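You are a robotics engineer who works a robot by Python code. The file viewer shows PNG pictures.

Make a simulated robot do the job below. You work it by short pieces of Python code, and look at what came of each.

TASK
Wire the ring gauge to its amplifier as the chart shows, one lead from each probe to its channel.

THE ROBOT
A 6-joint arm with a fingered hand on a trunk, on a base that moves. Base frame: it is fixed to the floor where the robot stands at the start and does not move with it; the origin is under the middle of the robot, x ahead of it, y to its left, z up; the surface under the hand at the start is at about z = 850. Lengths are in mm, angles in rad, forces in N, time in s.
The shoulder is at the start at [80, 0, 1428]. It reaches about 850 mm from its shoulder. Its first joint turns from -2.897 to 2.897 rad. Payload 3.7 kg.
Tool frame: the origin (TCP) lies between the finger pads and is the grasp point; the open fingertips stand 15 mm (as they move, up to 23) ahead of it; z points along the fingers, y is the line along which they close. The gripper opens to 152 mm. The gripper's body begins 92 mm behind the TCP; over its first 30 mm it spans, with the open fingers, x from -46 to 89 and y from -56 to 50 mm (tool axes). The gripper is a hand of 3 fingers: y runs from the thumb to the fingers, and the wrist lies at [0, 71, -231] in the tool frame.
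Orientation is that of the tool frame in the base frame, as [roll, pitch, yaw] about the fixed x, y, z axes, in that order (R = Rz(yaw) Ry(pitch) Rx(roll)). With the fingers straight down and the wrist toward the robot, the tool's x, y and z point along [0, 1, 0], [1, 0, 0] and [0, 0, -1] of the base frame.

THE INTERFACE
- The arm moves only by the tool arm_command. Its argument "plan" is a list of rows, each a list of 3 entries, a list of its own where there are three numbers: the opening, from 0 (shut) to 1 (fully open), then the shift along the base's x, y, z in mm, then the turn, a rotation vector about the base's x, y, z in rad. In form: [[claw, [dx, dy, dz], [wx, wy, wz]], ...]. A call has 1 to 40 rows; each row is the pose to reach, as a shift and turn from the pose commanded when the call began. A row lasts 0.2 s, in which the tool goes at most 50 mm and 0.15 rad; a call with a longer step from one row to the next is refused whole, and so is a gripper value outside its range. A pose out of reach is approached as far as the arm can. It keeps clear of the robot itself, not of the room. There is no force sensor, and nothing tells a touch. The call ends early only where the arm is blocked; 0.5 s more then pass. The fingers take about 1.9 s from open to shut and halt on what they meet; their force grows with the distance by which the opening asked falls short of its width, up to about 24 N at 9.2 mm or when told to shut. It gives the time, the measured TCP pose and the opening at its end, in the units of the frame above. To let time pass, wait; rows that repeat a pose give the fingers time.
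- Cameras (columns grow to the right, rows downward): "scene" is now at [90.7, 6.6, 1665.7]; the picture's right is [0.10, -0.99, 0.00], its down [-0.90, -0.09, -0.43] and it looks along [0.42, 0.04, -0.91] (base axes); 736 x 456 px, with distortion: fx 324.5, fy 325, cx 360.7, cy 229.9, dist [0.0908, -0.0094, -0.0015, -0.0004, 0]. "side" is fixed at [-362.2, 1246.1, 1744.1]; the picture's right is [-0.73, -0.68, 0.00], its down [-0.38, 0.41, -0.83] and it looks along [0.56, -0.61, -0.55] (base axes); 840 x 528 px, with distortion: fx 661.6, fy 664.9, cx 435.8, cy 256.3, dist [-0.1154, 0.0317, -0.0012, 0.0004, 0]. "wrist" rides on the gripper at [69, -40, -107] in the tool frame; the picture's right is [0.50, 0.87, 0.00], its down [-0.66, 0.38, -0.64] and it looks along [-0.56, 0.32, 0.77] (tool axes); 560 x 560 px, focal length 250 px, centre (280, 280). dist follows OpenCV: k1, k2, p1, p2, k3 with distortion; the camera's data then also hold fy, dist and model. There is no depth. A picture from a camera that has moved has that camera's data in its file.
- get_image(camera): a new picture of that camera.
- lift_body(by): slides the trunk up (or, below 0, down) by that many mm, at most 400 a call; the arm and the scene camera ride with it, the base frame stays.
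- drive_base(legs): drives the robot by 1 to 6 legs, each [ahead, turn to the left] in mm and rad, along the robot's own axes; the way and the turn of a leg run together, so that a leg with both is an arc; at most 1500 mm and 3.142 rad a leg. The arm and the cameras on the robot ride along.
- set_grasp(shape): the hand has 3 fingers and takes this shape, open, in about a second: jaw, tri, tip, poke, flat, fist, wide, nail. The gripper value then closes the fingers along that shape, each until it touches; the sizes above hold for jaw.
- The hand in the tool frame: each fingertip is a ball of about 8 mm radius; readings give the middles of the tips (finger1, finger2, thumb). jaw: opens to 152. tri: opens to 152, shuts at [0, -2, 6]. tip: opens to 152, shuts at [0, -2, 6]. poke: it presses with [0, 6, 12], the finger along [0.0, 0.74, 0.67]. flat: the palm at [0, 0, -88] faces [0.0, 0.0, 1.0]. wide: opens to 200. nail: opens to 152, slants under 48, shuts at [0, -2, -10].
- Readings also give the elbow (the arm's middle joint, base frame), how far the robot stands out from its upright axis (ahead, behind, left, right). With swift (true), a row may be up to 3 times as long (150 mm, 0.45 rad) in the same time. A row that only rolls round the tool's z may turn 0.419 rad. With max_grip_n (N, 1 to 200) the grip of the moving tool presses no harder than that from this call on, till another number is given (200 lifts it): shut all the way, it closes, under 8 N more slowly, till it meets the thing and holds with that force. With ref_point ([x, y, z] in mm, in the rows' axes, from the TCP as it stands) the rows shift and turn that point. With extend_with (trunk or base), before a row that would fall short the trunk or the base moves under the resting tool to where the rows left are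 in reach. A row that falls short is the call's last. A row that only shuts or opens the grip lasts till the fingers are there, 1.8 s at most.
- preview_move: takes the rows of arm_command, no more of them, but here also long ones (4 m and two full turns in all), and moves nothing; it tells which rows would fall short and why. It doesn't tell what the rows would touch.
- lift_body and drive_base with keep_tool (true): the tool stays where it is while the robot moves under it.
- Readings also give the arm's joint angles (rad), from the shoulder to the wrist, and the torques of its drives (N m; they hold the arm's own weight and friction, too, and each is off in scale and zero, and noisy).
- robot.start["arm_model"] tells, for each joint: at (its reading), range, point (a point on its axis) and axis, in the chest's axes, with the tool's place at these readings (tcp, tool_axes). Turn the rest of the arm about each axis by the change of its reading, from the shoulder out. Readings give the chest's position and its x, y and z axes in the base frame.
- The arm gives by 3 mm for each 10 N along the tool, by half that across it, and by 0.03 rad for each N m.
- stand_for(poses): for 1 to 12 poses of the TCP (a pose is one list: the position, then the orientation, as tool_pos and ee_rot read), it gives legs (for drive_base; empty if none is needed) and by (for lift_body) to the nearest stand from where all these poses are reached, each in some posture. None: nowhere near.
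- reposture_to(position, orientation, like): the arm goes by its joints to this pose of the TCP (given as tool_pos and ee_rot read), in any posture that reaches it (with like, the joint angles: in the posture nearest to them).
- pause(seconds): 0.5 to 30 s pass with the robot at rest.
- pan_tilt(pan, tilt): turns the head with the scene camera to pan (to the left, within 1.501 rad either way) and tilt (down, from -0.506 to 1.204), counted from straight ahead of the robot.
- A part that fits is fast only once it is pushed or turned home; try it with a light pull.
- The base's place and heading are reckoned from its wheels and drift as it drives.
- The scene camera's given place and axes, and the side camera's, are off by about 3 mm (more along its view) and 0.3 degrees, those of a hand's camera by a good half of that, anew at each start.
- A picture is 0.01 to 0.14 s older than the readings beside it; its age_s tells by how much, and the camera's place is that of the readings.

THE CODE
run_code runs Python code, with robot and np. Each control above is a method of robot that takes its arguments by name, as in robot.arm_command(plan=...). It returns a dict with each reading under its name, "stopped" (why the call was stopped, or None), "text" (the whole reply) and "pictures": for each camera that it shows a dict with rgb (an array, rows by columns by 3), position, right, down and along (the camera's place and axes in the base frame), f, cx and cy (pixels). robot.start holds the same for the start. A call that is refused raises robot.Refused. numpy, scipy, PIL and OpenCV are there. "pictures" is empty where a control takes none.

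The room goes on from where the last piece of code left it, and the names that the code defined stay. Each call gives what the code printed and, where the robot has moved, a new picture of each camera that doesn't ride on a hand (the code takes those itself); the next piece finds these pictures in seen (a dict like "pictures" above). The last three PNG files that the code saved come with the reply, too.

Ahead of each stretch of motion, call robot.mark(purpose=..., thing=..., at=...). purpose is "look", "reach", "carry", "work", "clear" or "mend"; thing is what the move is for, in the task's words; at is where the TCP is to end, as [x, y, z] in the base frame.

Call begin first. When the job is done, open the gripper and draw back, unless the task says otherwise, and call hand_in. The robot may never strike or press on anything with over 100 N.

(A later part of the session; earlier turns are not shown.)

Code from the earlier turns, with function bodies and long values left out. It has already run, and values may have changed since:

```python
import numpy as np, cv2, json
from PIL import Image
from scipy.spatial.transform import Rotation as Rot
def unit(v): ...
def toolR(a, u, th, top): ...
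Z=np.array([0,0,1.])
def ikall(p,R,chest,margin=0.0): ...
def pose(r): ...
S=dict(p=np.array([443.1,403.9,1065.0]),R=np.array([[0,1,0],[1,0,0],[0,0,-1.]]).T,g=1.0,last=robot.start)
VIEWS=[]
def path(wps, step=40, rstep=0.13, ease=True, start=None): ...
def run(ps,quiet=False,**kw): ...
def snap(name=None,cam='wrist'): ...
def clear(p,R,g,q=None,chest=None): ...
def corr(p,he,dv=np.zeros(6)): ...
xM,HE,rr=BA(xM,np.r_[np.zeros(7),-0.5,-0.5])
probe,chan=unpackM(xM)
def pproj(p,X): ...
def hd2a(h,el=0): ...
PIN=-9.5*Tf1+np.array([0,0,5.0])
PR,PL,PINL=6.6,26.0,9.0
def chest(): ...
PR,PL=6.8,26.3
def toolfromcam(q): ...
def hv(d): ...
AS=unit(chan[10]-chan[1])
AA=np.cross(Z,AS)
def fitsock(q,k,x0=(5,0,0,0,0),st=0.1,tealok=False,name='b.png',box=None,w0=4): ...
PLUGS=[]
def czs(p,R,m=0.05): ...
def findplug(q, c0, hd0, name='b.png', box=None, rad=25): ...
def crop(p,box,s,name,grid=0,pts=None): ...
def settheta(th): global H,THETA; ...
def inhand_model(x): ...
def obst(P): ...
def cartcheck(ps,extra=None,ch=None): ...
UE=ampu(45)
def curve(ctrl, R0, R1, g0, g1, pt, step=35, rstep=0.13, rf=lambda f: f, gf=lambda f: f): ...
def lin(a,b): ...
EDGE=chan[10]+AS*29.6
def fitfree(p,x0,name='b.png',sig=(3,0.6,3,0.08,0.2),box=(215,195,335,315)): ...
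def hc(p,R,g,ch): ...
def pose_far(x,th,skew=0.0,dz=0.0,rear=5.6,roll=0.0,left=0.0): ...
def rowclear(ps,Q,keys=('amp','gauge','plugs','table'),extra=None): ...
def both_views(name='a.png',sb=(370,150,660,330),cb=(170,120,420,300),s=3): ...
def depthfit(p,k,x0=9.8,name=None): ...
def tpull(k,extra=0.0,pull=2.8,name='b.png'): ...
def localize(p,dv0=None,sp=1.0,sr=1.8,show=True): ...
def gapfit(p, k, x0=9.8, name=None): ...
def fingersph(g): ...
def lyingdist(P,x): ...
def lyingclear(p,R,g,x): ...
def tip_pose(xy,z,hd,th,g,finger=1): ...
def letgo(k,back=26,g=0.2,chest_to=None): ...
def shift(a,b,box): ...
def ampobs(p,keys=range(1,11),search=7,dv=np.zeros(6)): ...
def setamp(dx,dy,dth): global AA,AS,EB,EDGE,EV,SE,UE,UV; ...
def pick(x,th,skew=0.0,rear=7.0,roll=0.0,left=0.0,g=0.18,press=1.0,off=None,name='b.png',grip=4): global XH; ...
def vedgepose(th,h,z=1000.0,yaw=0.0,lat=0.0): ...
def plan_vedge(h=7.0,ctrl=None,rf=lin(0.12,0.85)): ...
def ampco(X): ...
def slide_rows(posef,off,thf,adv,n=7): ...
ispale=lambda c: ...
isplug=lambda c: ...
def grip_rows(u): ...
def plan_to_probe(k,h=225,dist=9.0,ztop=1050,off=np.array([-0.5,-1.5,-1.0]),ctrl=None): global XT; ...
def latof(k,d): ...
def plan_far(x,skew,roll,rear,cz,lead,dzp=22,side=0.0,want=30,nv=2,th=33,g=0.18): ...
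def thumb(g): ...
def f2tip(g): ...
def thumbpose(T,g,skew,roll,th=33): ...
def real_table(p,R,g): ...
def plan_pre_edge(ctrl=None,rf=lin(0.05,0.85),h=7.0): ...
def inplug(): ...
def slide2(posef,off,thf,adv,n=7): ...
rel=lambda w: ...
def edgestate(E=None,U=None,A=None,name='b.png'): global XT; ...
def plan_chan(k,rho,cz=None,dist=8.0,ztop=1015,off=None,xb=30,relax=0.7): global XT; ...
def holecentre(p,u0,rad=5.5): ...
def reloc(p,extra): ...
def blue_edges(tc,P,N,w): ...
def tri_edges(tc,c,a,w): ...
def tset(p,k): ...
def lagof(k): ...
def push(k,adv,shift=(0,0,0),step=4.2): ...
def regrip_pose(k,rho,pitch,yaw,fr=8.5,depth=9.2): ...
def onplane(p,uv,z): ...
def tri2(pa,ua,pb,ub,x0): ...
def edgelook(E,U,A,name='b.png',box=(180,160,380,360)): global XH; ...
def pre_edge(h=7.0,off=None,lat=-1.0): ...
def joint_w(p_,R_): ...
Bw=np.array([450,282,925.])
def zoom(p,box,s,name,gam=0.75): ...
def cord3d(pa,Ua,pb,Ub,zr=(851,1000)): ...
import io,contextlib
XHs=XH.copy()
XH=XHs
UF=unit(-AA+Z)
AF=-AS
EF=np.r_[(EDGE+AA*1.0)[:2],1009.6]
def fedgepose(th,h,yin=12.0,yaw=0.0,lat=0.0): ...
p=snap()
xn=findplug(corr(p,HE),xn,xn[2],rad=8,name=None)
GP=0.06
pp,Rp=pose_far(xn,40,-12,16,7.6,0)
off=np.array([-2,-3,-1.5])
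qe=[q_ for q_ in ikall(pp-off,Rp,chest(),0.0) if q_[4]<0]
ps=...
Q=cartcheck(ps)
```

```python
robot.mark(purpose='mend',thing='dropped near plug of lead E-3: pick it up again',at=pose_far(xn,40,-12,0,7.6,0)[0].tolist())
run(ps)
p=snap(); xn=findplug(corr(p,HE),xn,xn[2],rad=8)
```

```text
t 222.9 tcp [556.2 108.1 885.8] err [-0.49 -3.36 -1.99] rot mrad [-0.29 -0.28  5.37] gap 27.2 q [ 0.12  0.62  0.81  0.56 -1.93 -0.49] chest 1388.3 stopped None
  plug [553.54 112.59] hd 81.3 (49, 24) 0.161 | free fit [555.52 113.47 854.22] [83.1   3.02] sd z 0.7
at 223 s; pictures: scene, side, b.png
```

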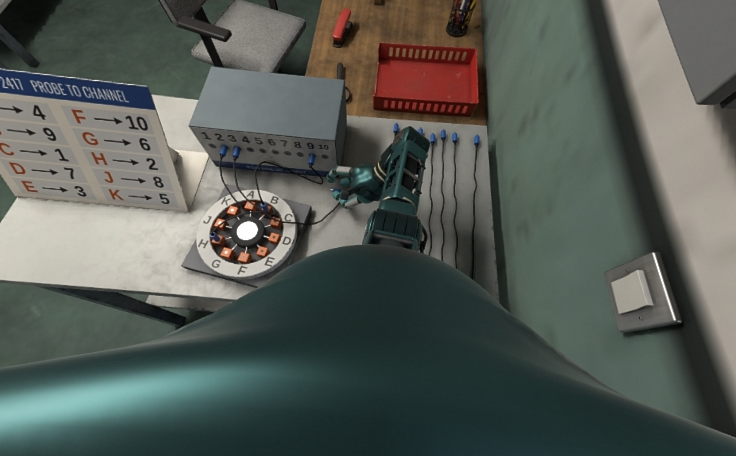

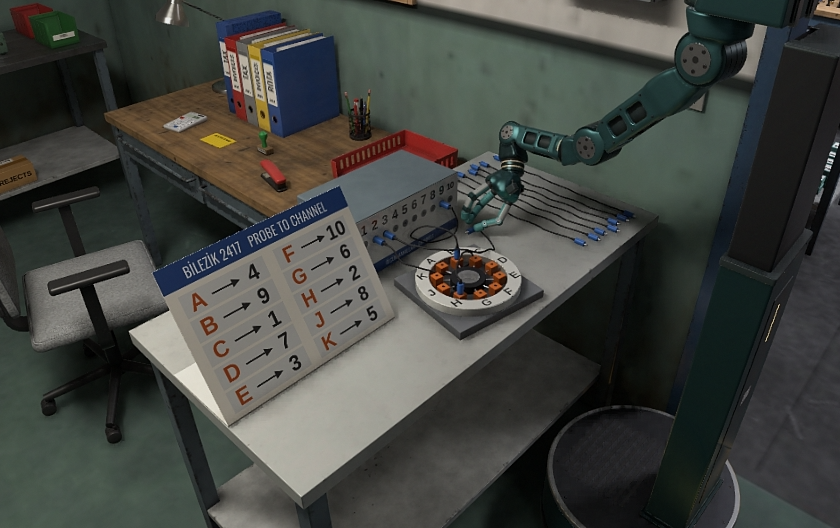

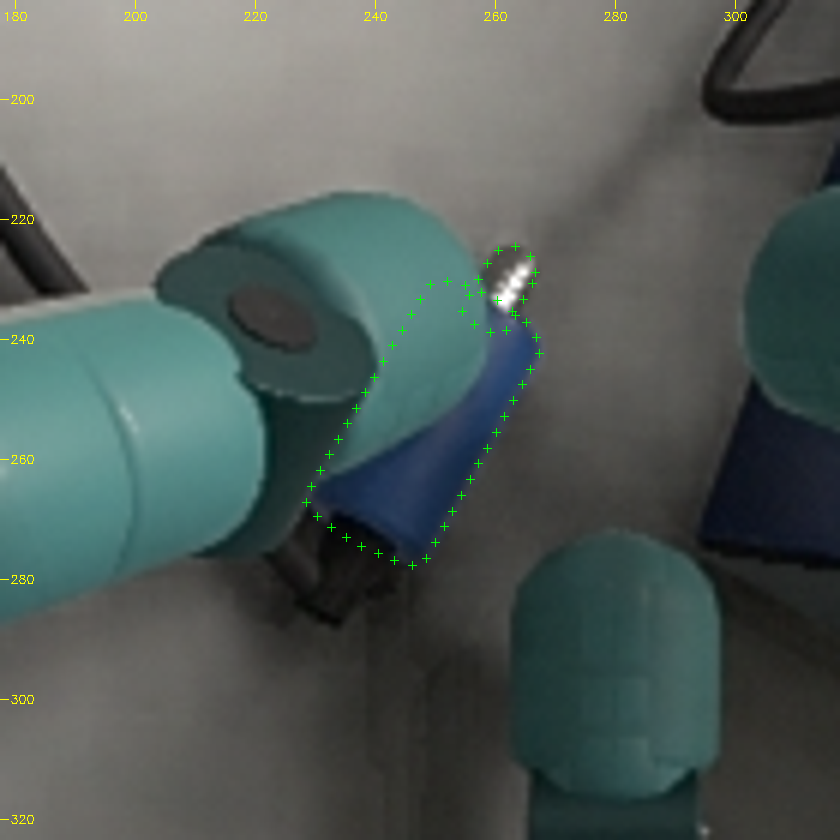

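```python
def pick(x,th,skew=0.0,rear=7.5,roll=0.0,g=0.18,press=1.3,off=None,name='b.png',grip=4,up=0.0):
    global XH
    settheta(th)
    if off is None:
        tp,tR=toolfromcam(corr(VIEWS[-1],HE)); off=(0.5*(tp+np.array(S['last']['tool_pos']))-S['p'])*[0.85,0.85,0.9]
    pg,Rg=pose_far(x,th,skew,0,rear,roll); pc=pg-off; pl_=pc-Z*press
    h=S['p'][2]-pc[2]; rot=Rot.from_matrix(Rg@S['R'].T).magnitude(); lat=np.linalg.norm((S['p']-pc)[:2])
    pre=path([(pc+Z*15,Rg,g)],step=16,rstep=0.12,ease=False) if (h>24 or rot>0.12 or lat>7) else []
    ps=pre+[(pc+Z*6,Rg,g),(pc+Z*0.3,Rg,g),(pl_,Rg,0.13),(pl_,Rg,GP),(pl_,Rg,GP)]
    if up: ps+=[(pl_+Z*3,Rg,GP),(pl_+Z*up,Rg,GP)]
    print({k:round(float(v),1) for k,v in clear(pg,Rg,g).items() if v<30},'off',off)
    assert all(ikall(p_,R_,chest(),0.005) for p_,R_,_ in ps)
    r=run(ps,max_grip_n=grip); F=np.array(r['fingertips']); print('  radii',np.hypot(F[:,0],F[:,1]).round(1),F[:,2])
    p=snap(); XH=fitfree(p,np.array([PL/2-rear+1,0,-2.5,-np.radians(skew)*0.4,0]),name=name,sig=(3,0.4,1.5,0.1,0.1 if up else 0.04)); print('  along, up',np.round(inplug(),1)); return XH
XH=pick(xn,40,skew=-11,rear=7.6,up=10)
```

```text
{'table': -3.0, 'amp': 23.1} off [-0.73 -2.72 -1.5 ]
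t 225.0 tcp [551.7 107.5 878.5] err [-2.51 -4.48 -1.99] rot mrad [ 1.    1.85 -0.35] gap 20.1 q [ 0.12  0.63  0.77  0.55 -1.9  -0.52] chest 1388.3 stopped None
  radii [14.2 15.7 17.2] [4.1 5.3 5.5]
  plug [ 7.2   1.06 -3.76] [ 7.29 -0.57] (54, 20) 0.122 | at tip plane: t -14.3 s -0.3 from rear 2.8 tilt to z 40.0
  along, up [7.2 3.7]
at 225 s; pictures: scene, side, b.png
```

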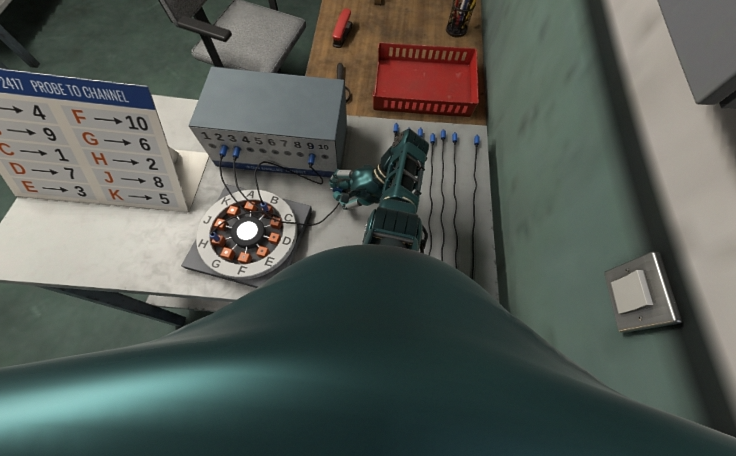

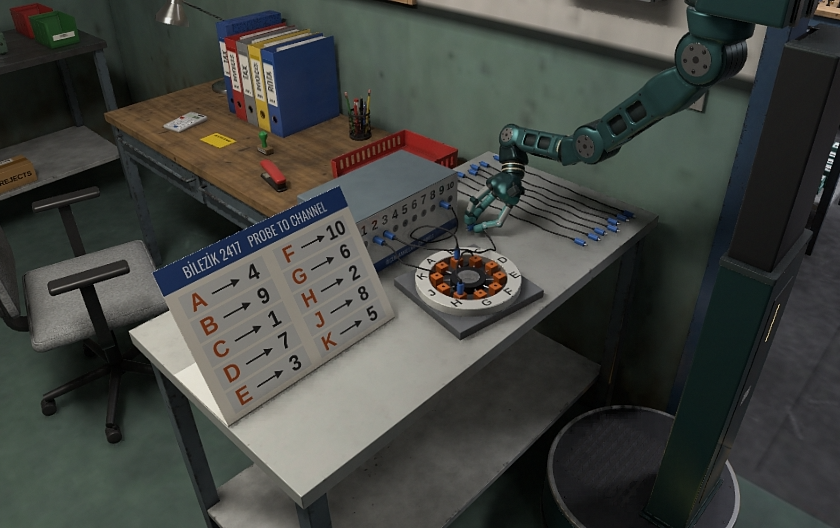

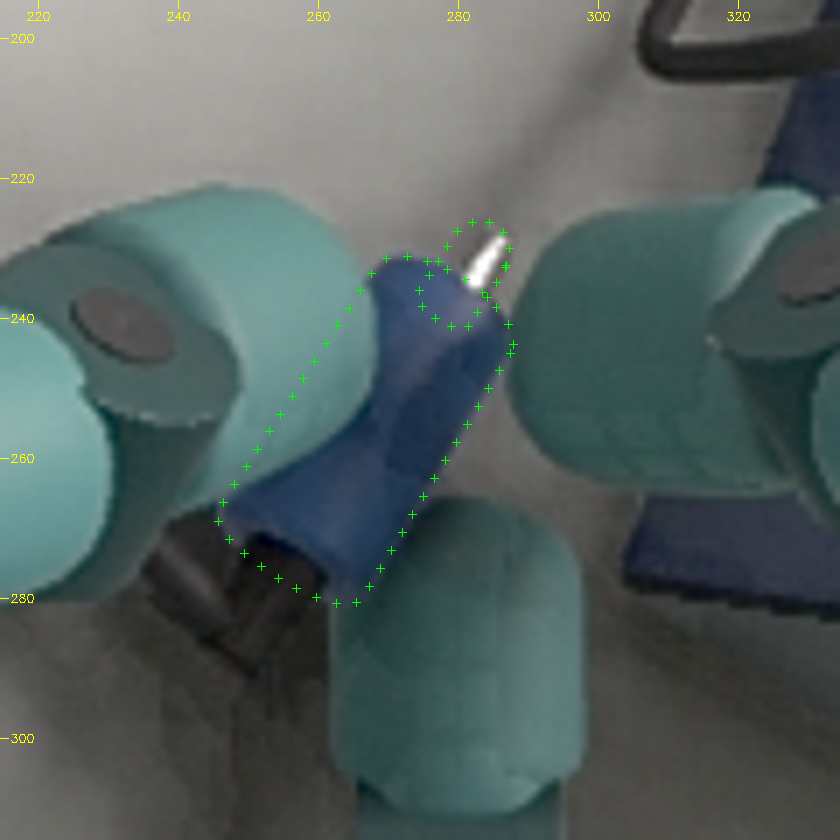

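```python
EOFF=np.array([-1.8,-2.7,-1.7])
ps=plan_pre_edge(ctrl=lambda a,b:[a+[-8,-10,50],b+[-45,-18,8]],rf=lambda f:1-np.clip(1-f/0.95,0,1)**1.3)
Q=cartcheck(ps); print(np.round(Q[:,4],2)); print([int(np.linalg.norm(joint_w(p_,R_)-Bw)+147) for p_,R_,_ in ps],[int(p_[2]) for p_,_,_ in ps])
pts=[p_+R_@(inhand_model(XH)[0]+inhand_model(XH)[1]*22.5) for p_,R_,_ in ps]; print('pin',obst(np.array(pts))['amp'].round())
assert np.abs(np.diff(Q,axis=0)).max()<0.35 and Q[:,4].min()>-2.0
robot.mark(purpose='carry',thing='near plug of lead E-3 to the amplifier edge, to seat it in the fingers',at=ps[-1][0].tolist())
n=next(i for i,(p_,_,_) in enumerate(ps) if p_[2]>985)+1
r=run(ps[:n]); rest=ps[n:]
p=snap(); XH=fitfree(p,XH,sig=(2,0.5,1.5,0.1,0.2)); print(r['fingertips'],np.round(inplug(),1))
sd,sc=both_views(sb=(370,150,530,290),cb=(210,120,380,260),s=5)
```

```text
rows 14 min clearance {'table': (15, 0), 'amp': (11, 11), 'gauge': (66, 0), 'plugs': (50, 0)}
  path (553, 110, 885) (553, 105, 906) (556, 100, 931) (560, 95, 958) (568, 92, 985) (579, 90, 1011) (600, 93, 1029)
  q range [ 0.13  0.22  0.81  0.61 -1.97 -0.45] [ 0.24  0.61  1.71  1.33 -1.32  1.09]
   amp [25, 28, 26, 24, 23, 22, 21, 20, 20, 20, 14, 10, 12, 12]
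rows 14 min clearance {'table': (15, 0), 'amp': (11, 11), 'gauge': (66, 0), 'plugs': (50, 0)}
  path (553, 110, 885) (553, 105, 906) (556, 100, 931) (560, 95, 958) (568, 92, 985) (579, 90, 1011) (600, 93, 1029)
  q range [ 0.13  0.22  0.81  0.61 -1.97 -0.45] [ 0.24  0.61  1.71  1.33 -1.32  1.09]
[-1.92 -1.95 -1.97 -1.97 -1.96 -1.94 -1.89 -1.84 -1.77 -1.69 -1.59 -1.49 -1.37 -1.32]
[364, 362, 360, 359, 358, 359, 360, 363, 366, 371, 376, 382, 389, 393] [885, 895, 906, 918, 931, 944, 958, 971, 985, 998, 1011, 1021, 1029, 1030]
pin [39. 37. 35. 32. 28. 24. 20. 15. 10.  9. 12. 14. 16. 14.]
t 227.3 tcp [565.7  89.4 982.6] err [-2.5  -2.83 -3.06] rot mrad [2.67 0.47 6.42] gap 20.7 q [ 0.26  0.29  1.49  1.28 -1.78  0.59] chest 1388.2 stopped None
  plug [ 7.39  0.96 -3.41] [9.02 1.73] (52, 36) 0.125 | at tip plane: t -14.4 s -0.7 from rear 2.5 tilt to z 42.5
[[12.3, 7.1, 4.1], [-13.5, 8.1, 5.3], [0.5, -15.8, 5.4]] [7.3 3.6]
at 227 s; pictures: scene, side, b.png, a.png
```

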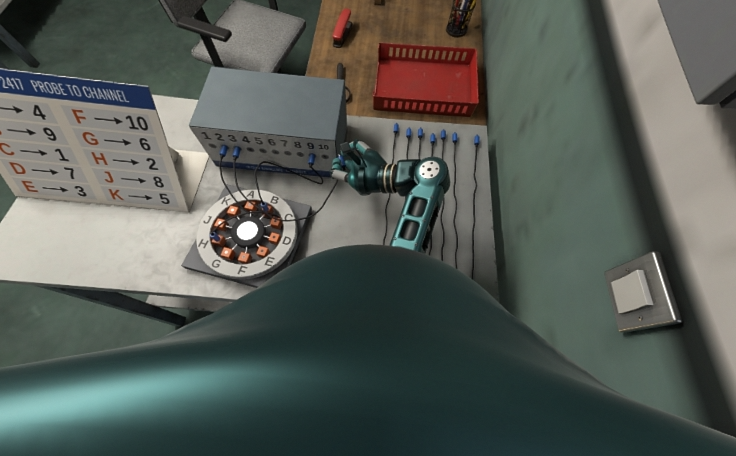

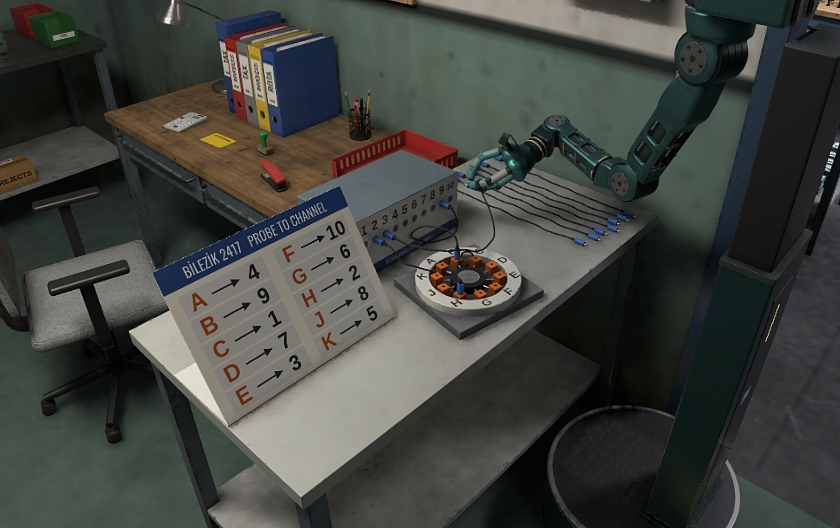

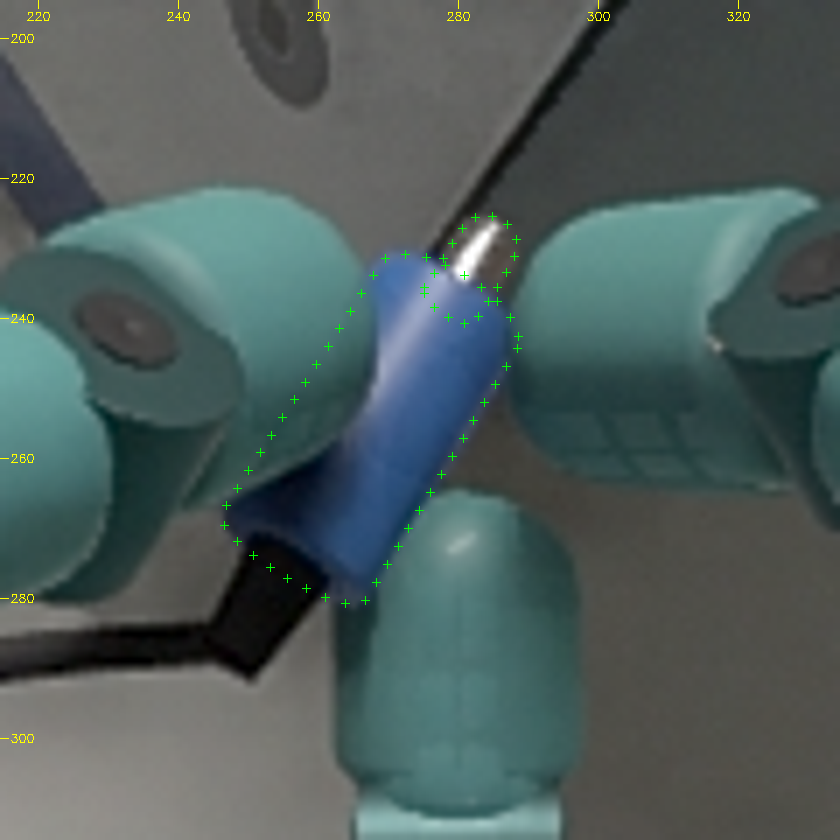

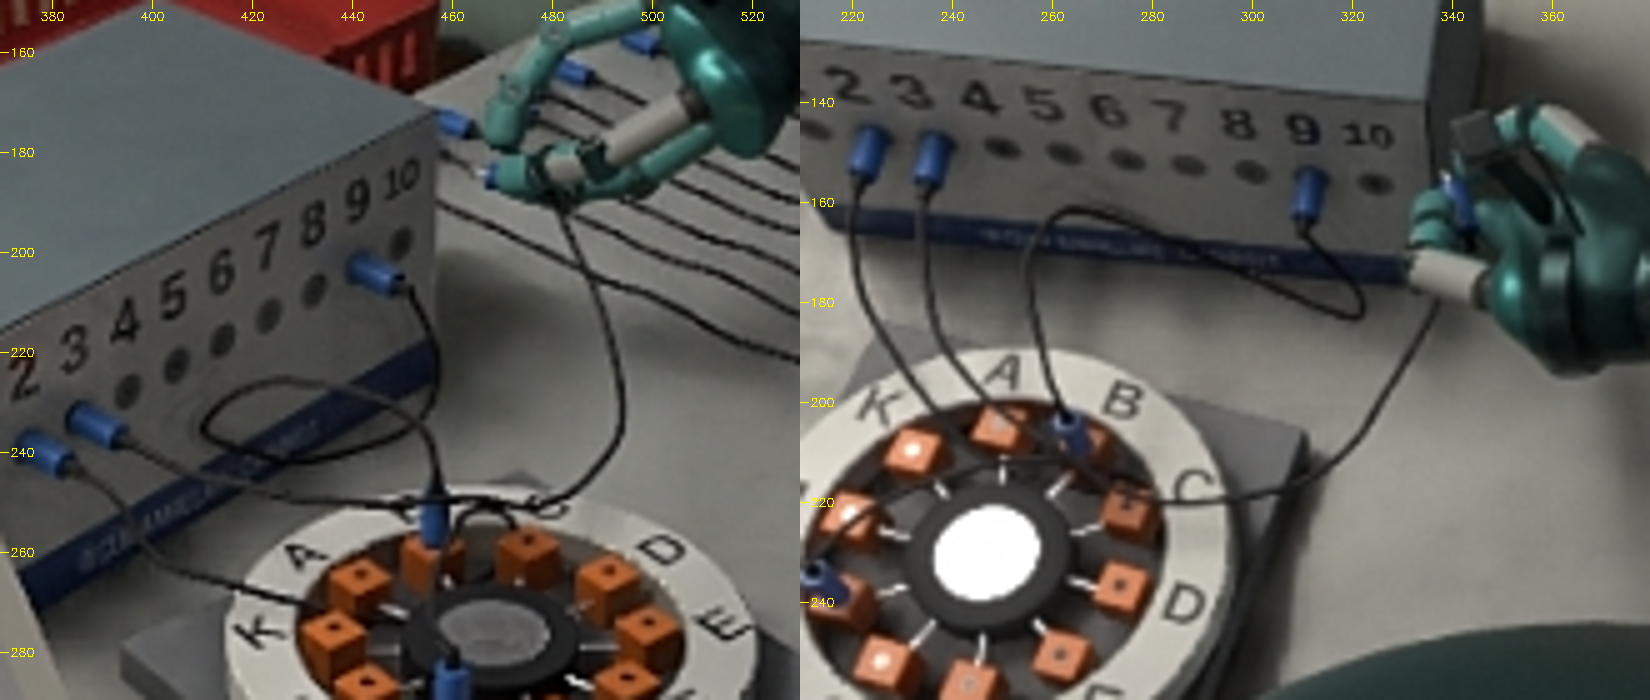

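```python
run(rest)
o=edgelook(EDGE,UE,AA)
```

```text
t 228.7 tcp [ 611.1   95.1 1029.1] err [-1.75 -2.95 -1.09] rot mrad [-0.53  2.95 -0.45] gap 12.7 q [ 0.15  0.24  1.68  1.29 -1.33  1.08] chest 1388.1 stopped None
  plug [ 7.39  1.17 -3.41] [9.02 1.73] (0, 0) nan | at tip plane: t -14.4 s -0.5 from rear 2.5 tilt to z 42.5
[[11.9, 6.3, 6.2], [-11.5, 6.8, 5.9], [-0.2, -14.7, 5.5]] [7.3 3.6]
plug centre rel edge: along 15.7 up 13.7 lat -0.6 axis up 2.1 lat 1.6 tcp-cmd [-2.94 -2.24 -1.87] reading-cmd [-1.75 -2.95 -1.09]
at 229 s; pictures: scene, side, b.png, a.png
```

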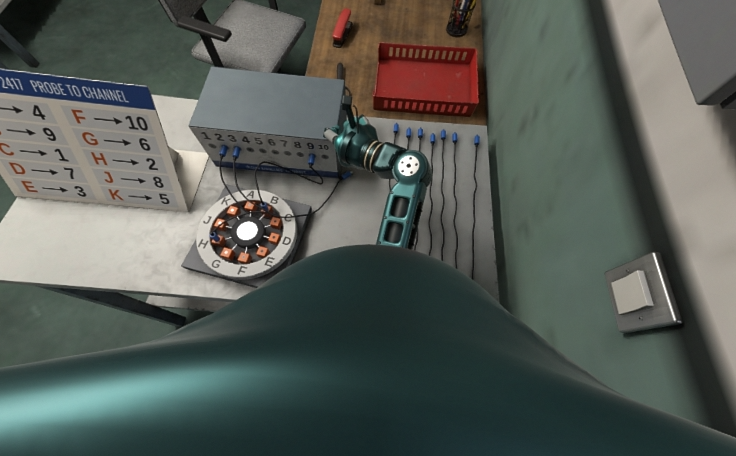

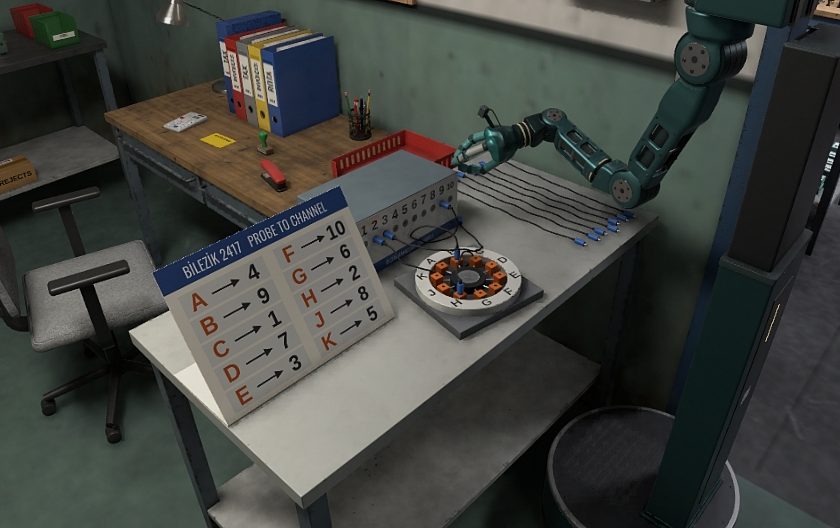

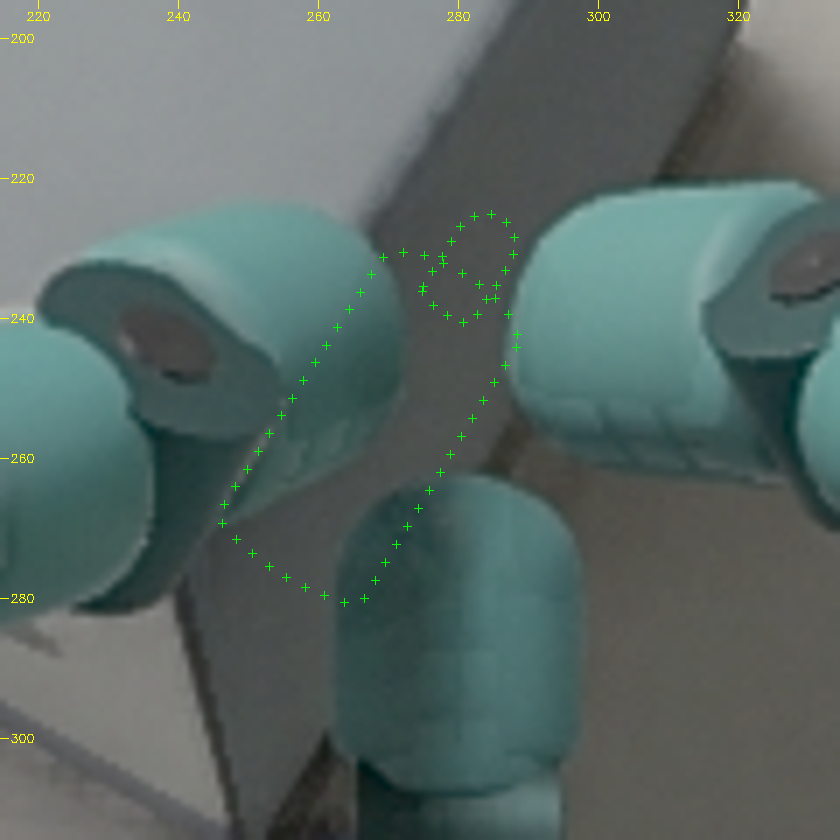

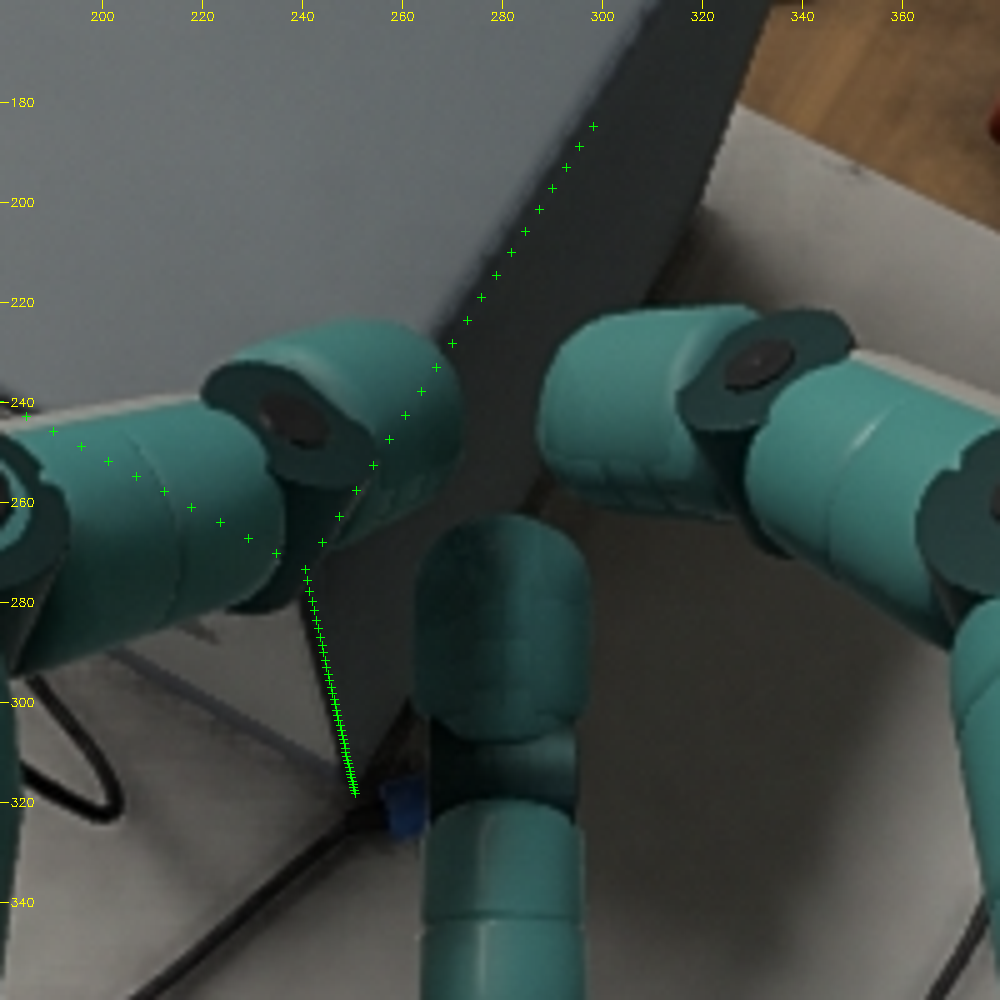

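```python
p=snap(); q=corr(p,HE); sd,sc=both_views(sb=(400,170,520,280),cb=(250,130,380,250),s=6)
a_=onplane(q,np.array([250.5,323]),857); print('joint',a_, onplane(sc,np.array([344,177.]),857))
tiles=[]
PLUGS.remove('B')
for i in (22,23,24,25,26,27):
    v=VIEWS[i]; qq=localize(v,show=False); r=v['r']; print(i,r['clock'],r['tool_pos'],np.round(pose(r)[1][:,2],2),np.round(pose(r)[1]@hv(30),2),np.round(r['joint torques'],1))
    try: fitsock(qq,'B',x0=(3 if i<25 else 4,0,0,0,0),name=None,st=0.2)
    except Exception as e: print(e)
    tiles.append(cv2.resize(v['rgb'][190:310,220:340],(480,480),interpolation=cv2.INTER_CUBIC))
PLUGS.append('B')
Image.fromarray(np.vstack([np.hstack(tiles[:3]),np.hstack(tiles[3:])])).save('b.png')
```

```text
joint [595.15 112.73 857.  ] [600.37  99.66 857.  ]
22 29.2 [445.7, 276.9, 929.4] [ 0.64  0.18 -0.75] [-0.72 -0.18 -0.67] [-0.2  6.3  0.8  6.7 -0.9 -0.1  0.4]
  in socket B depth 6.00 tilt deg [-13.57 -14.54] off [-0.18  0.21] {'n': (21, 0), 'mad': 0.118, 'sd': array([5.  , 0.07, 0.08, 0.24, 0.24])}
23 30.4 [444.3, 275.8, 921.2] [ 0.64  0.19 -0.74] [-0.72 -0.18 -0.67] [-0.5  5.9  1.2  5.2 -0.6 -0.1  0.3]
  in socket B depth 2.00 tilt deg [1.29 1.68] off [0.08 0.22] {'n': (29, 35), 'mad': 0.207, 'sd': array([0.38, 0.02, 0.02, 0.19, 0.19])}
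24 31.7 [446.8, 276.8, 916.2] [ 0.64  0.18 -0.74] [-0.72 -0.18 -0.67] [ 0.   4.5  0.9  3.4 -0.2 -0.1  0.2]
  in socket B depth 5.26 tilt deg [-17.17 -12.6 ] off [-0.11  0.19] {'n': (8, 27), 'mad': 0.193, 'sd': array([0.13, 0.02, 0.02, 0.24, 0.23])}
25 32.7 [449.2, 276.6, 917.9] [ 0.64  0.18 -0.75] [-0.72 -0.18 -0.67] [ 0.4  7.   1.   5.3 -1.1 -0.   0.5]
  in socket B depth 4.83 tilt deg [-18.72 -12.82] off [ 0.08 -0.03] {'n': (35, 32), 'mad': 0.103, 'sd': array([0.14, 0.02, 0.02, 0.19, 0.18])}
26 33.7 [450.8, 278.0, 919.0] [ 0.64  0.18 -0.75] [-0.72 -0.18 -0.67] [ 0.3  4.8  1.4  4.2 -0.5 -0.4  0.1]
  in socket B depth 4.99 tilt deg [-15.14 -10.03] off [-0.01  0.13] {'n': (71, 30), 'mad': 0.195, 'sd': array([0.21, 0.03, 0.03, 0.18, 0.18])}
27 35.4 [462.9, 280.9, 924.6] [-0.  0. -1.] [-0.97 -0.26  0.  ] [-0.  10.6  1.7  5.3 -0.6 -0.1  0.2]
  in socket B depth 4.48 tilt deg [-7.1  -2.16] off [0.18 0.15] {'n': (83, 33), 'mad': 0.202, 'sd': array([0.41, 0.  , 0.01, 0.11, 0.19])}
at 229 s; pictures: a.png, b.png
```

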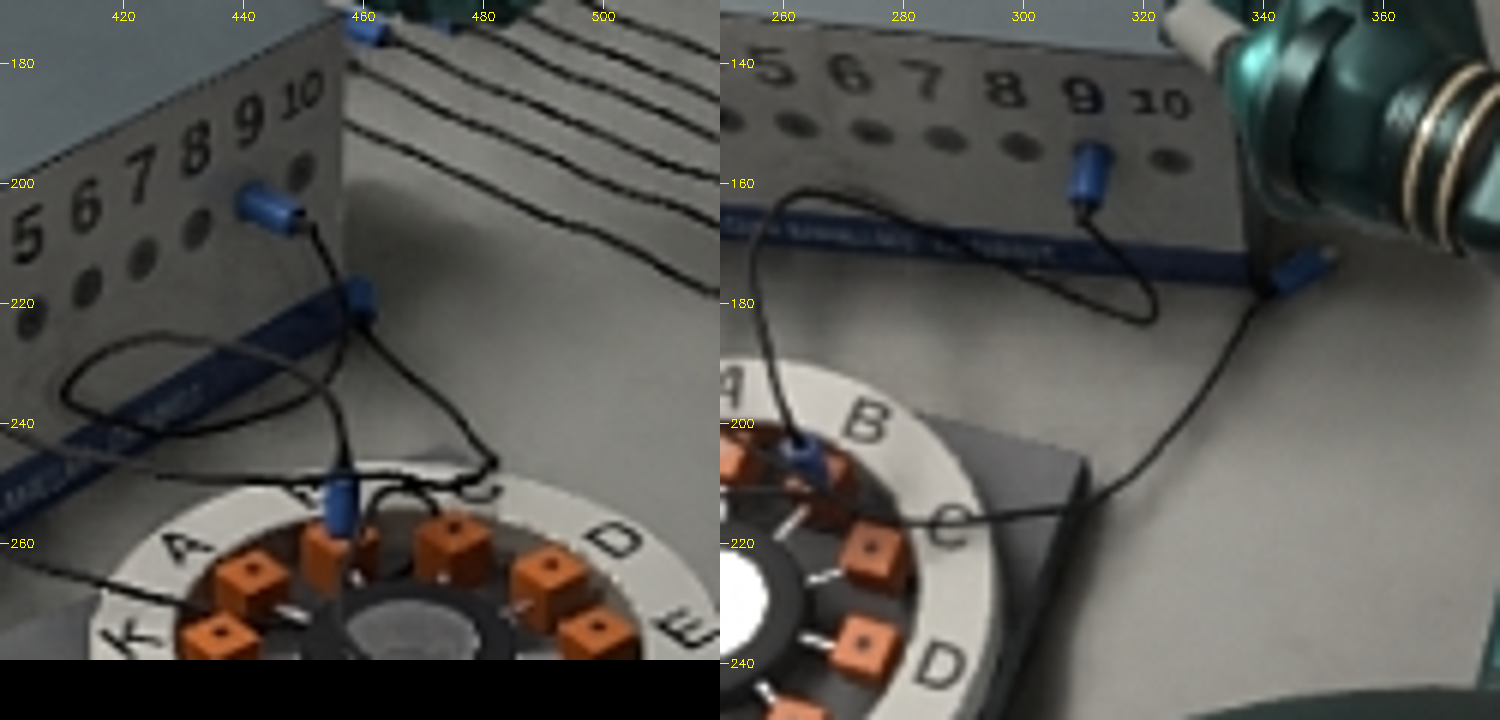

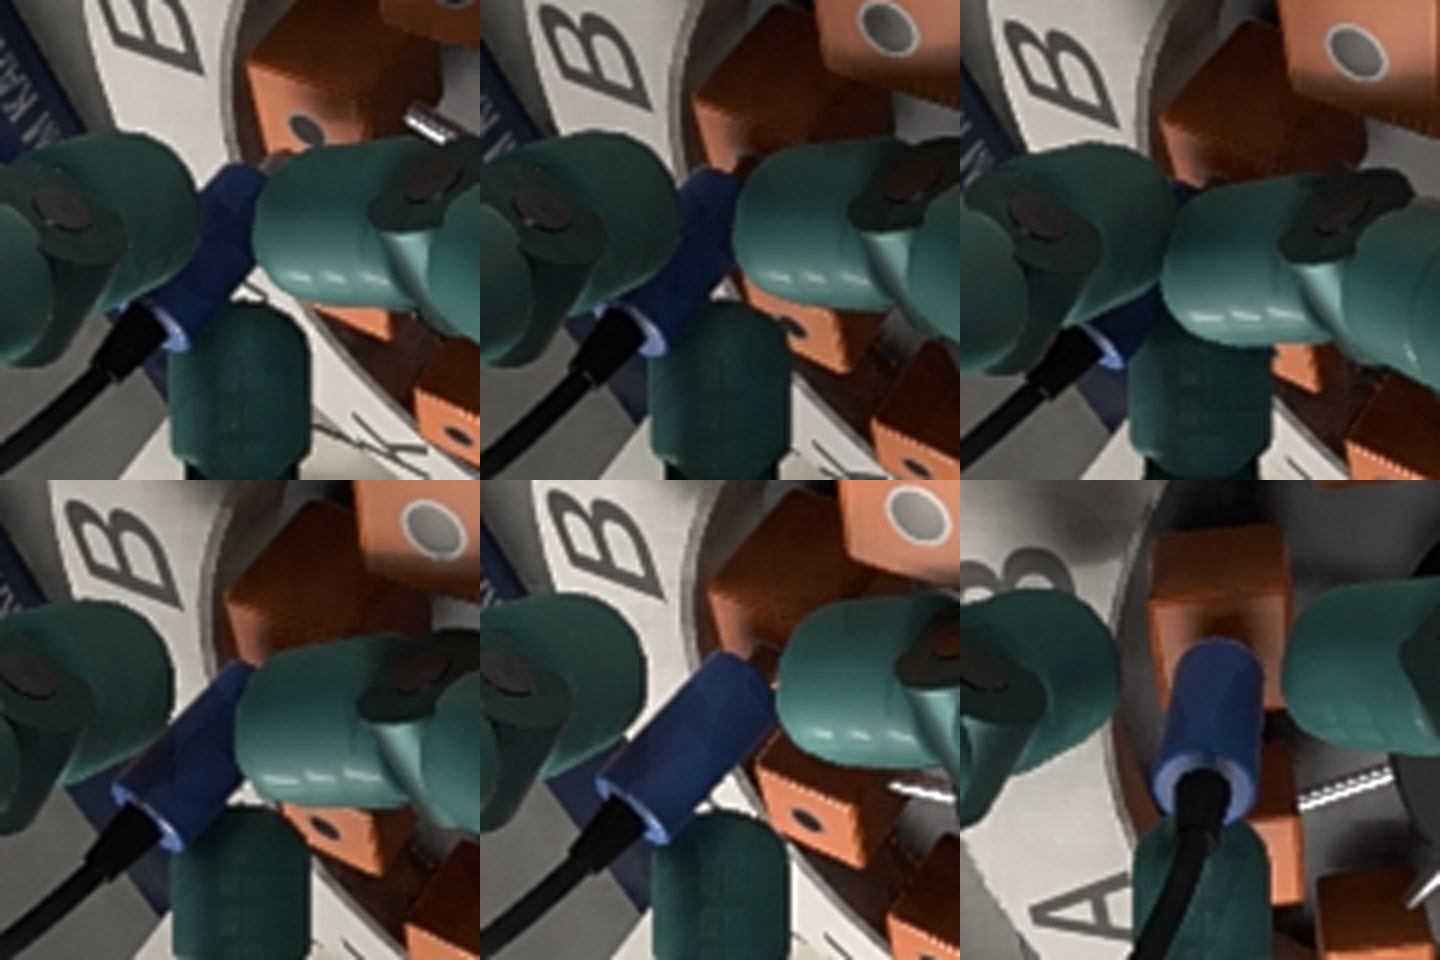

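```python
zoom(q,(215,295,305,350),10,'b.png'); 
pin_=onplane(sc,np.array([352.3,171.3]),857); j_=onplane(sc,np.array([339.3,179.0]),857); print(pin_,j_,np.linalg.norm(pin_-j_),np.degrees(np.arctan2(*(pin_-j_)[[1,0]])))
print([onplane(q,np.array(u,float),853).round() for u in ((240,331),(225,344),(207,358))])
x0=np.r_[(a_+hd2a(np.radians(-35))*21.5)[:2],np.radians(-35)]; xn=findplug(q,x0,x0[2],rad=4,name='a.png')
Image.fromarray(p['rgb'][220:440,100:340]).resize((960,880),Image.BICUBIC).save('c.png')
```

```text
[621.8   78.65 857.  ] [592.38 111.92 857.  ] 44.41375509177048 -48.50828994956064
[array([582., 119., 853.]), array([561., 126., 853.]), array([538., 135., 853.])]
  plug [609.06  97.73] hd -42.8 (14, 12) 0.152 | free fit [607.94  98.11 858.96] [-42.19 -11.88] sd z 4.1
at 229 s; pictures: b.png, a.png, c.png
```

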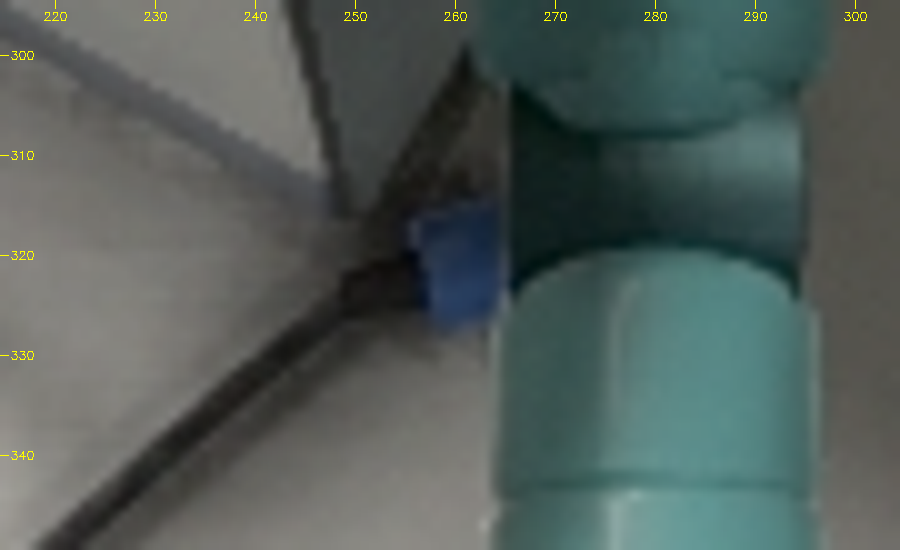

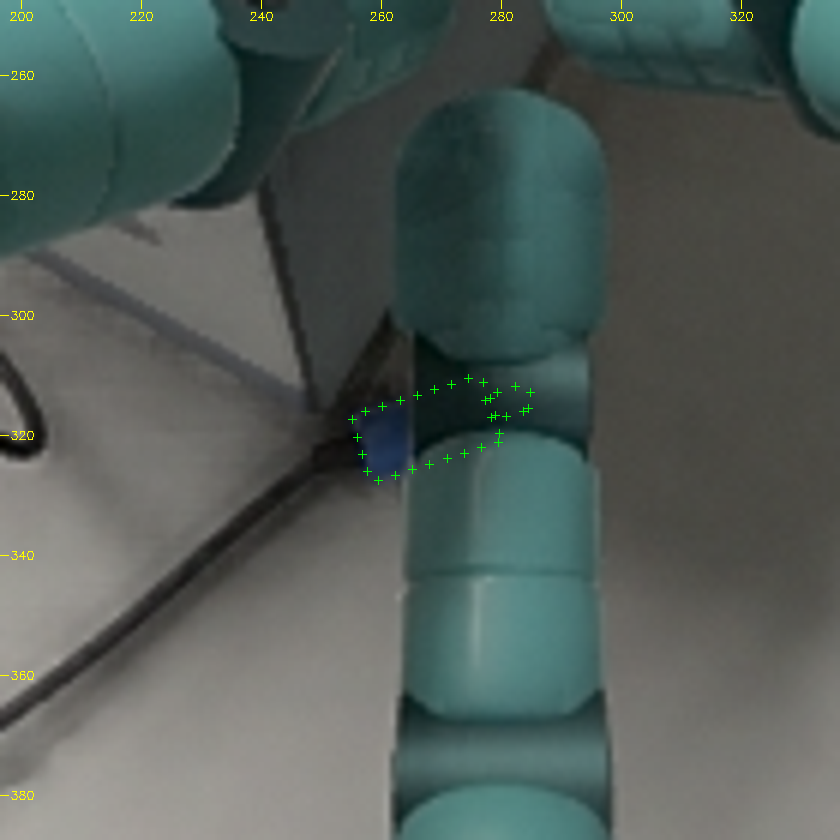

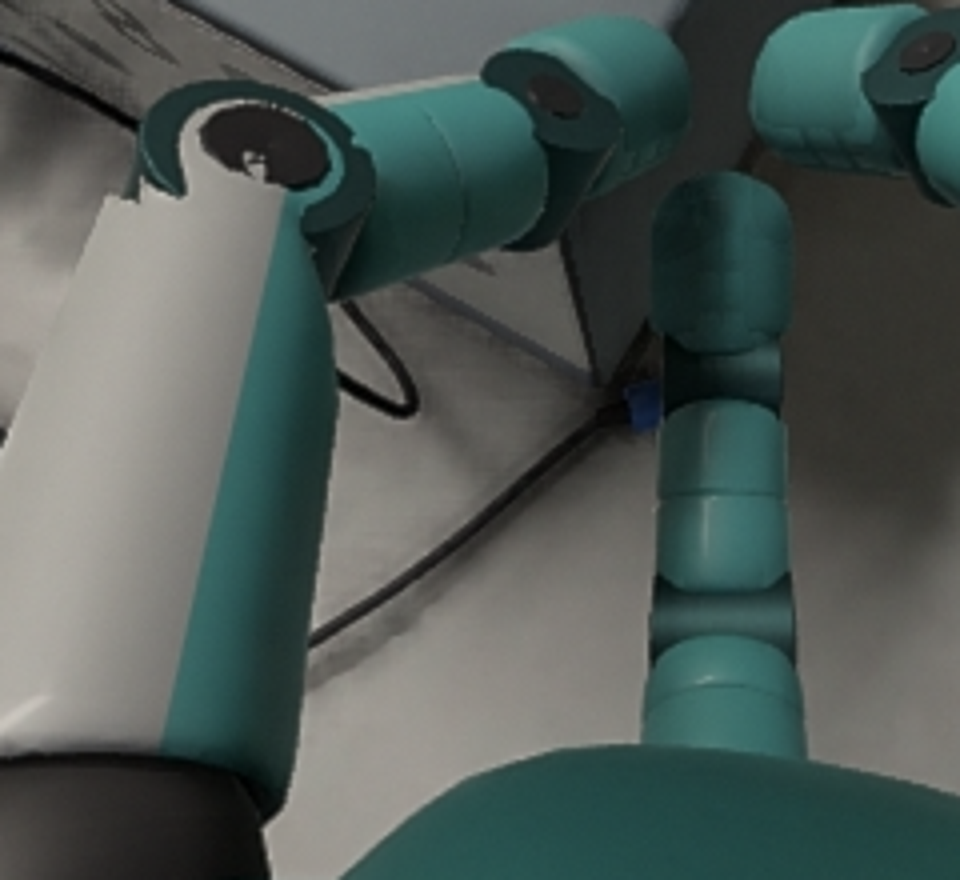

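```python
settheta(42); hdg=-40
def handpose(T,g,hdg,th,roll=0):
    R=pose_far(np.array([0,0,np.radians(hdg)]),th,0,0,7,roll)[1]; return np.array(T,float)-R@thumb(g),R,g
off=np.array([-2.0,-2.5,-1.8]); dirn=hd2a(np.radians(226)); T0=np.array([577.5,134.5,859.3])
keys=[handpose(T0+Z*25,0.19,hdg,42),handpose(T0,0.19,hdg,42),handpose(T0+dirn*30,0.19,hdg,42),handpose(T0+dirn*62,0.19,hdg,42)]
for p_,R_,g in keys:
    c,q_=hc(p_,R_,g,chest()[2]); print(p_.round(),{k:round(float(v),1) for k,v in c.items() if v<30},np.round(q_,2),'f2',(p_+R_@f2tip(g)).round())
pa,Ra,_=keys[0]
ps=curve([S['p'],S['p']+[-55,-20,10],pa-off+[-30,-10,60],pa-off],S['R'],Ra,GP,0.19,np.zeros(3),step=35,rstep=0.14,rf=lin(0.05,0.95))
Q=cartcheck(ps); rowclear(ps,Q,('amp','plugs','gauge'))
def ptip(): c,a=inhand_model(XH)[:2]; return c+a*(PL/2+PINL),a
def ppre(k,h,dist):
    tip,a=ptip(); u=unit(hv(30)-a*(a@hv(30))); a_w=-Z; u_w=hv(h)
    R=np.c_[a_w,np.cross(u_w,a_w),u_w]@np.c_[a,np.cross(u,a),u].T; return probe[k]+Z*dist-R@tip,R
XHs=XH.copy(); XH=np.array([7,0,-3,0,0.])
for h in (270,290,315,335):
    pk,Rk=ppre('E',h,-5); print(h,czs(pk,Rk),hc(pk,Rk,GP,chest()[2]) and ({k:round(float(v),1) for k,v in hc(pk,Rk,GP,chest()[2])[0].items() if v<40},np.round(hc(pk,Rk,GP,chest()[2])[1],2)))
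XH=XHs
```

```text
[567. 118. 897.] {'table': 23.2, 'amp': 8.7, 'plugs': 17.7} [-0.46  0.22  1.53 -0.12 -1.05  1.97] f2 [553. 105. 884.]
[567. 118. 872.] {'table': -1.8, 'amp': 8.7, 'plugs': 24.0} [-0.46  0.22  1.44 -0.12 -0.95  1.98] f2 [553. 105. 859.]
[547.  96. 872.] {'table': -1.8, 'amp': 29.5, 'plugs': 18.5} [-0.43  0.14  1.56 -0.1  -0.98  1.94] f2 [532.  83. 859.]
[524.  73. 872.] {'table': -1.8} [-0.39  0.05  1.67 -0.07 -1.    1.9 ] f2 [509.  60. 859.]
rows 9 min clearance {'table': (25, 8), 'amp': (7, 8), 'gauge': (60, 8), 'plugs': (7, 6)}
  path (599, 94, 1030) (570, 92, 1014) (556, 100, 978) (557, 112, 933) (569, 120, 898)
  q range [-0.46  0.08  1.53 -0.12 -1.33  1.14] [ 0.14  0.23  2.    1.24 -1.05  1.97]
   amp [13, 12, 15, 22, 26, 26, 21, 13, 6]
   plugs [94, 89, 78, 64, 45, 25, 7, 11, 16]
   gauge [99, 99, 99, 99, 99, 99, 84, 68, 59]
270 (1220, 1470) ({'gauge': -2.8}, array([-0.33, -0.24,  2.01,  0.82, -0.81,  2.94]))
290 (1030, 1470) ({'gauge': -2.8}, array([-0.22, -0.05,  1.83,  1.08, -1.19,  2.64]))
315 (1000, 1470) ({'gauge': -2.8}, array([-0.23,  0.21,  1.51,  1.2 , -1.55,  2.4 ]))
335 (1180, 1470) ({'gauge': -2.8, 'plugs': 32.5}, array([-0.3 ,  0.42,  1.18,  1.21, -1.77,  2.2 ]))
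at 229 s; pictures: none, as the robot has not moved
```

```python
T0=np.array([573.5,135.5,859.3]); pa,Ra,_=handpose(T0+Z*14,0.19,hdg,42)
ps=curve([S['p'],S['p']+[-65,-25,10],pa-off+[-38,-18,50],pa-off],S['R'],Ra,GP,0.19,np.zeros(3),step=35,rstep=0.14,rf=lin(0.05,0.95))
Q=cartcheck(ps); rowclear(ps,Q,('amp','plugs'))
robot.mark(purpose='mend',thing='dropped near plug of lead E-3: draw it clear of the amplifier by its cord',at=handpose(T0+dirn*60,0.19,hdg,42)[0].tolist())
run(ps)
p=snap(); q=corr(p,HE); xn=findplug(q,xn,xn[2],rad=6,name=None)
crop(q,(150,150,380,380),5,'b.png',20,pproj(q,[T0*[1,1,0]+[0,0,850.5],handpose(T0,0.19,hdg,42)[0]+Ra@f2tip(0.19)-Z*8.8]));
print(toolfromcam(q)[0]-S['p'])
```

```text
rows 9 min clearance {'table': (14, 8), 'amp': (10, 8), 'gauge': (49, 8), 'plugs': (18, 6)}
  path (598, 93, 1030) (564, 88, 1010) (547, 96, 968) (549, 110, 920) (565, 121, 887)
  q range [-0.47  0.04  1.5  -0.13 -1.33  1.13] [ 0.15  0.22  2.01  1.25 -1.01  1.99]
   amp [13, 15, 23, 31, 35, 35, 29, 18, 10]
   plugs [94, 90, 78, 64, 45, 28, 18, 24, 25]
t 230.9 tcp [564.6 119.9 886.2] err [-0.74 -1.25 -1.25] rot mrad [-5.06 -2.92  2.92] gap 28.4 q [-0.47  0.22  1.5  -0.13 -1.01  1.98] chest 1388.1 stopped None
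  plug [619.86 109.33] hd -4.9 (0, 0) nan | free fit [619.86 109.33 857.  ] [-4.95  0.  ] sd z 5.0
[-0.83 -2.06 -0.64]
at 231 s; pictures: scene, side, b.png
```

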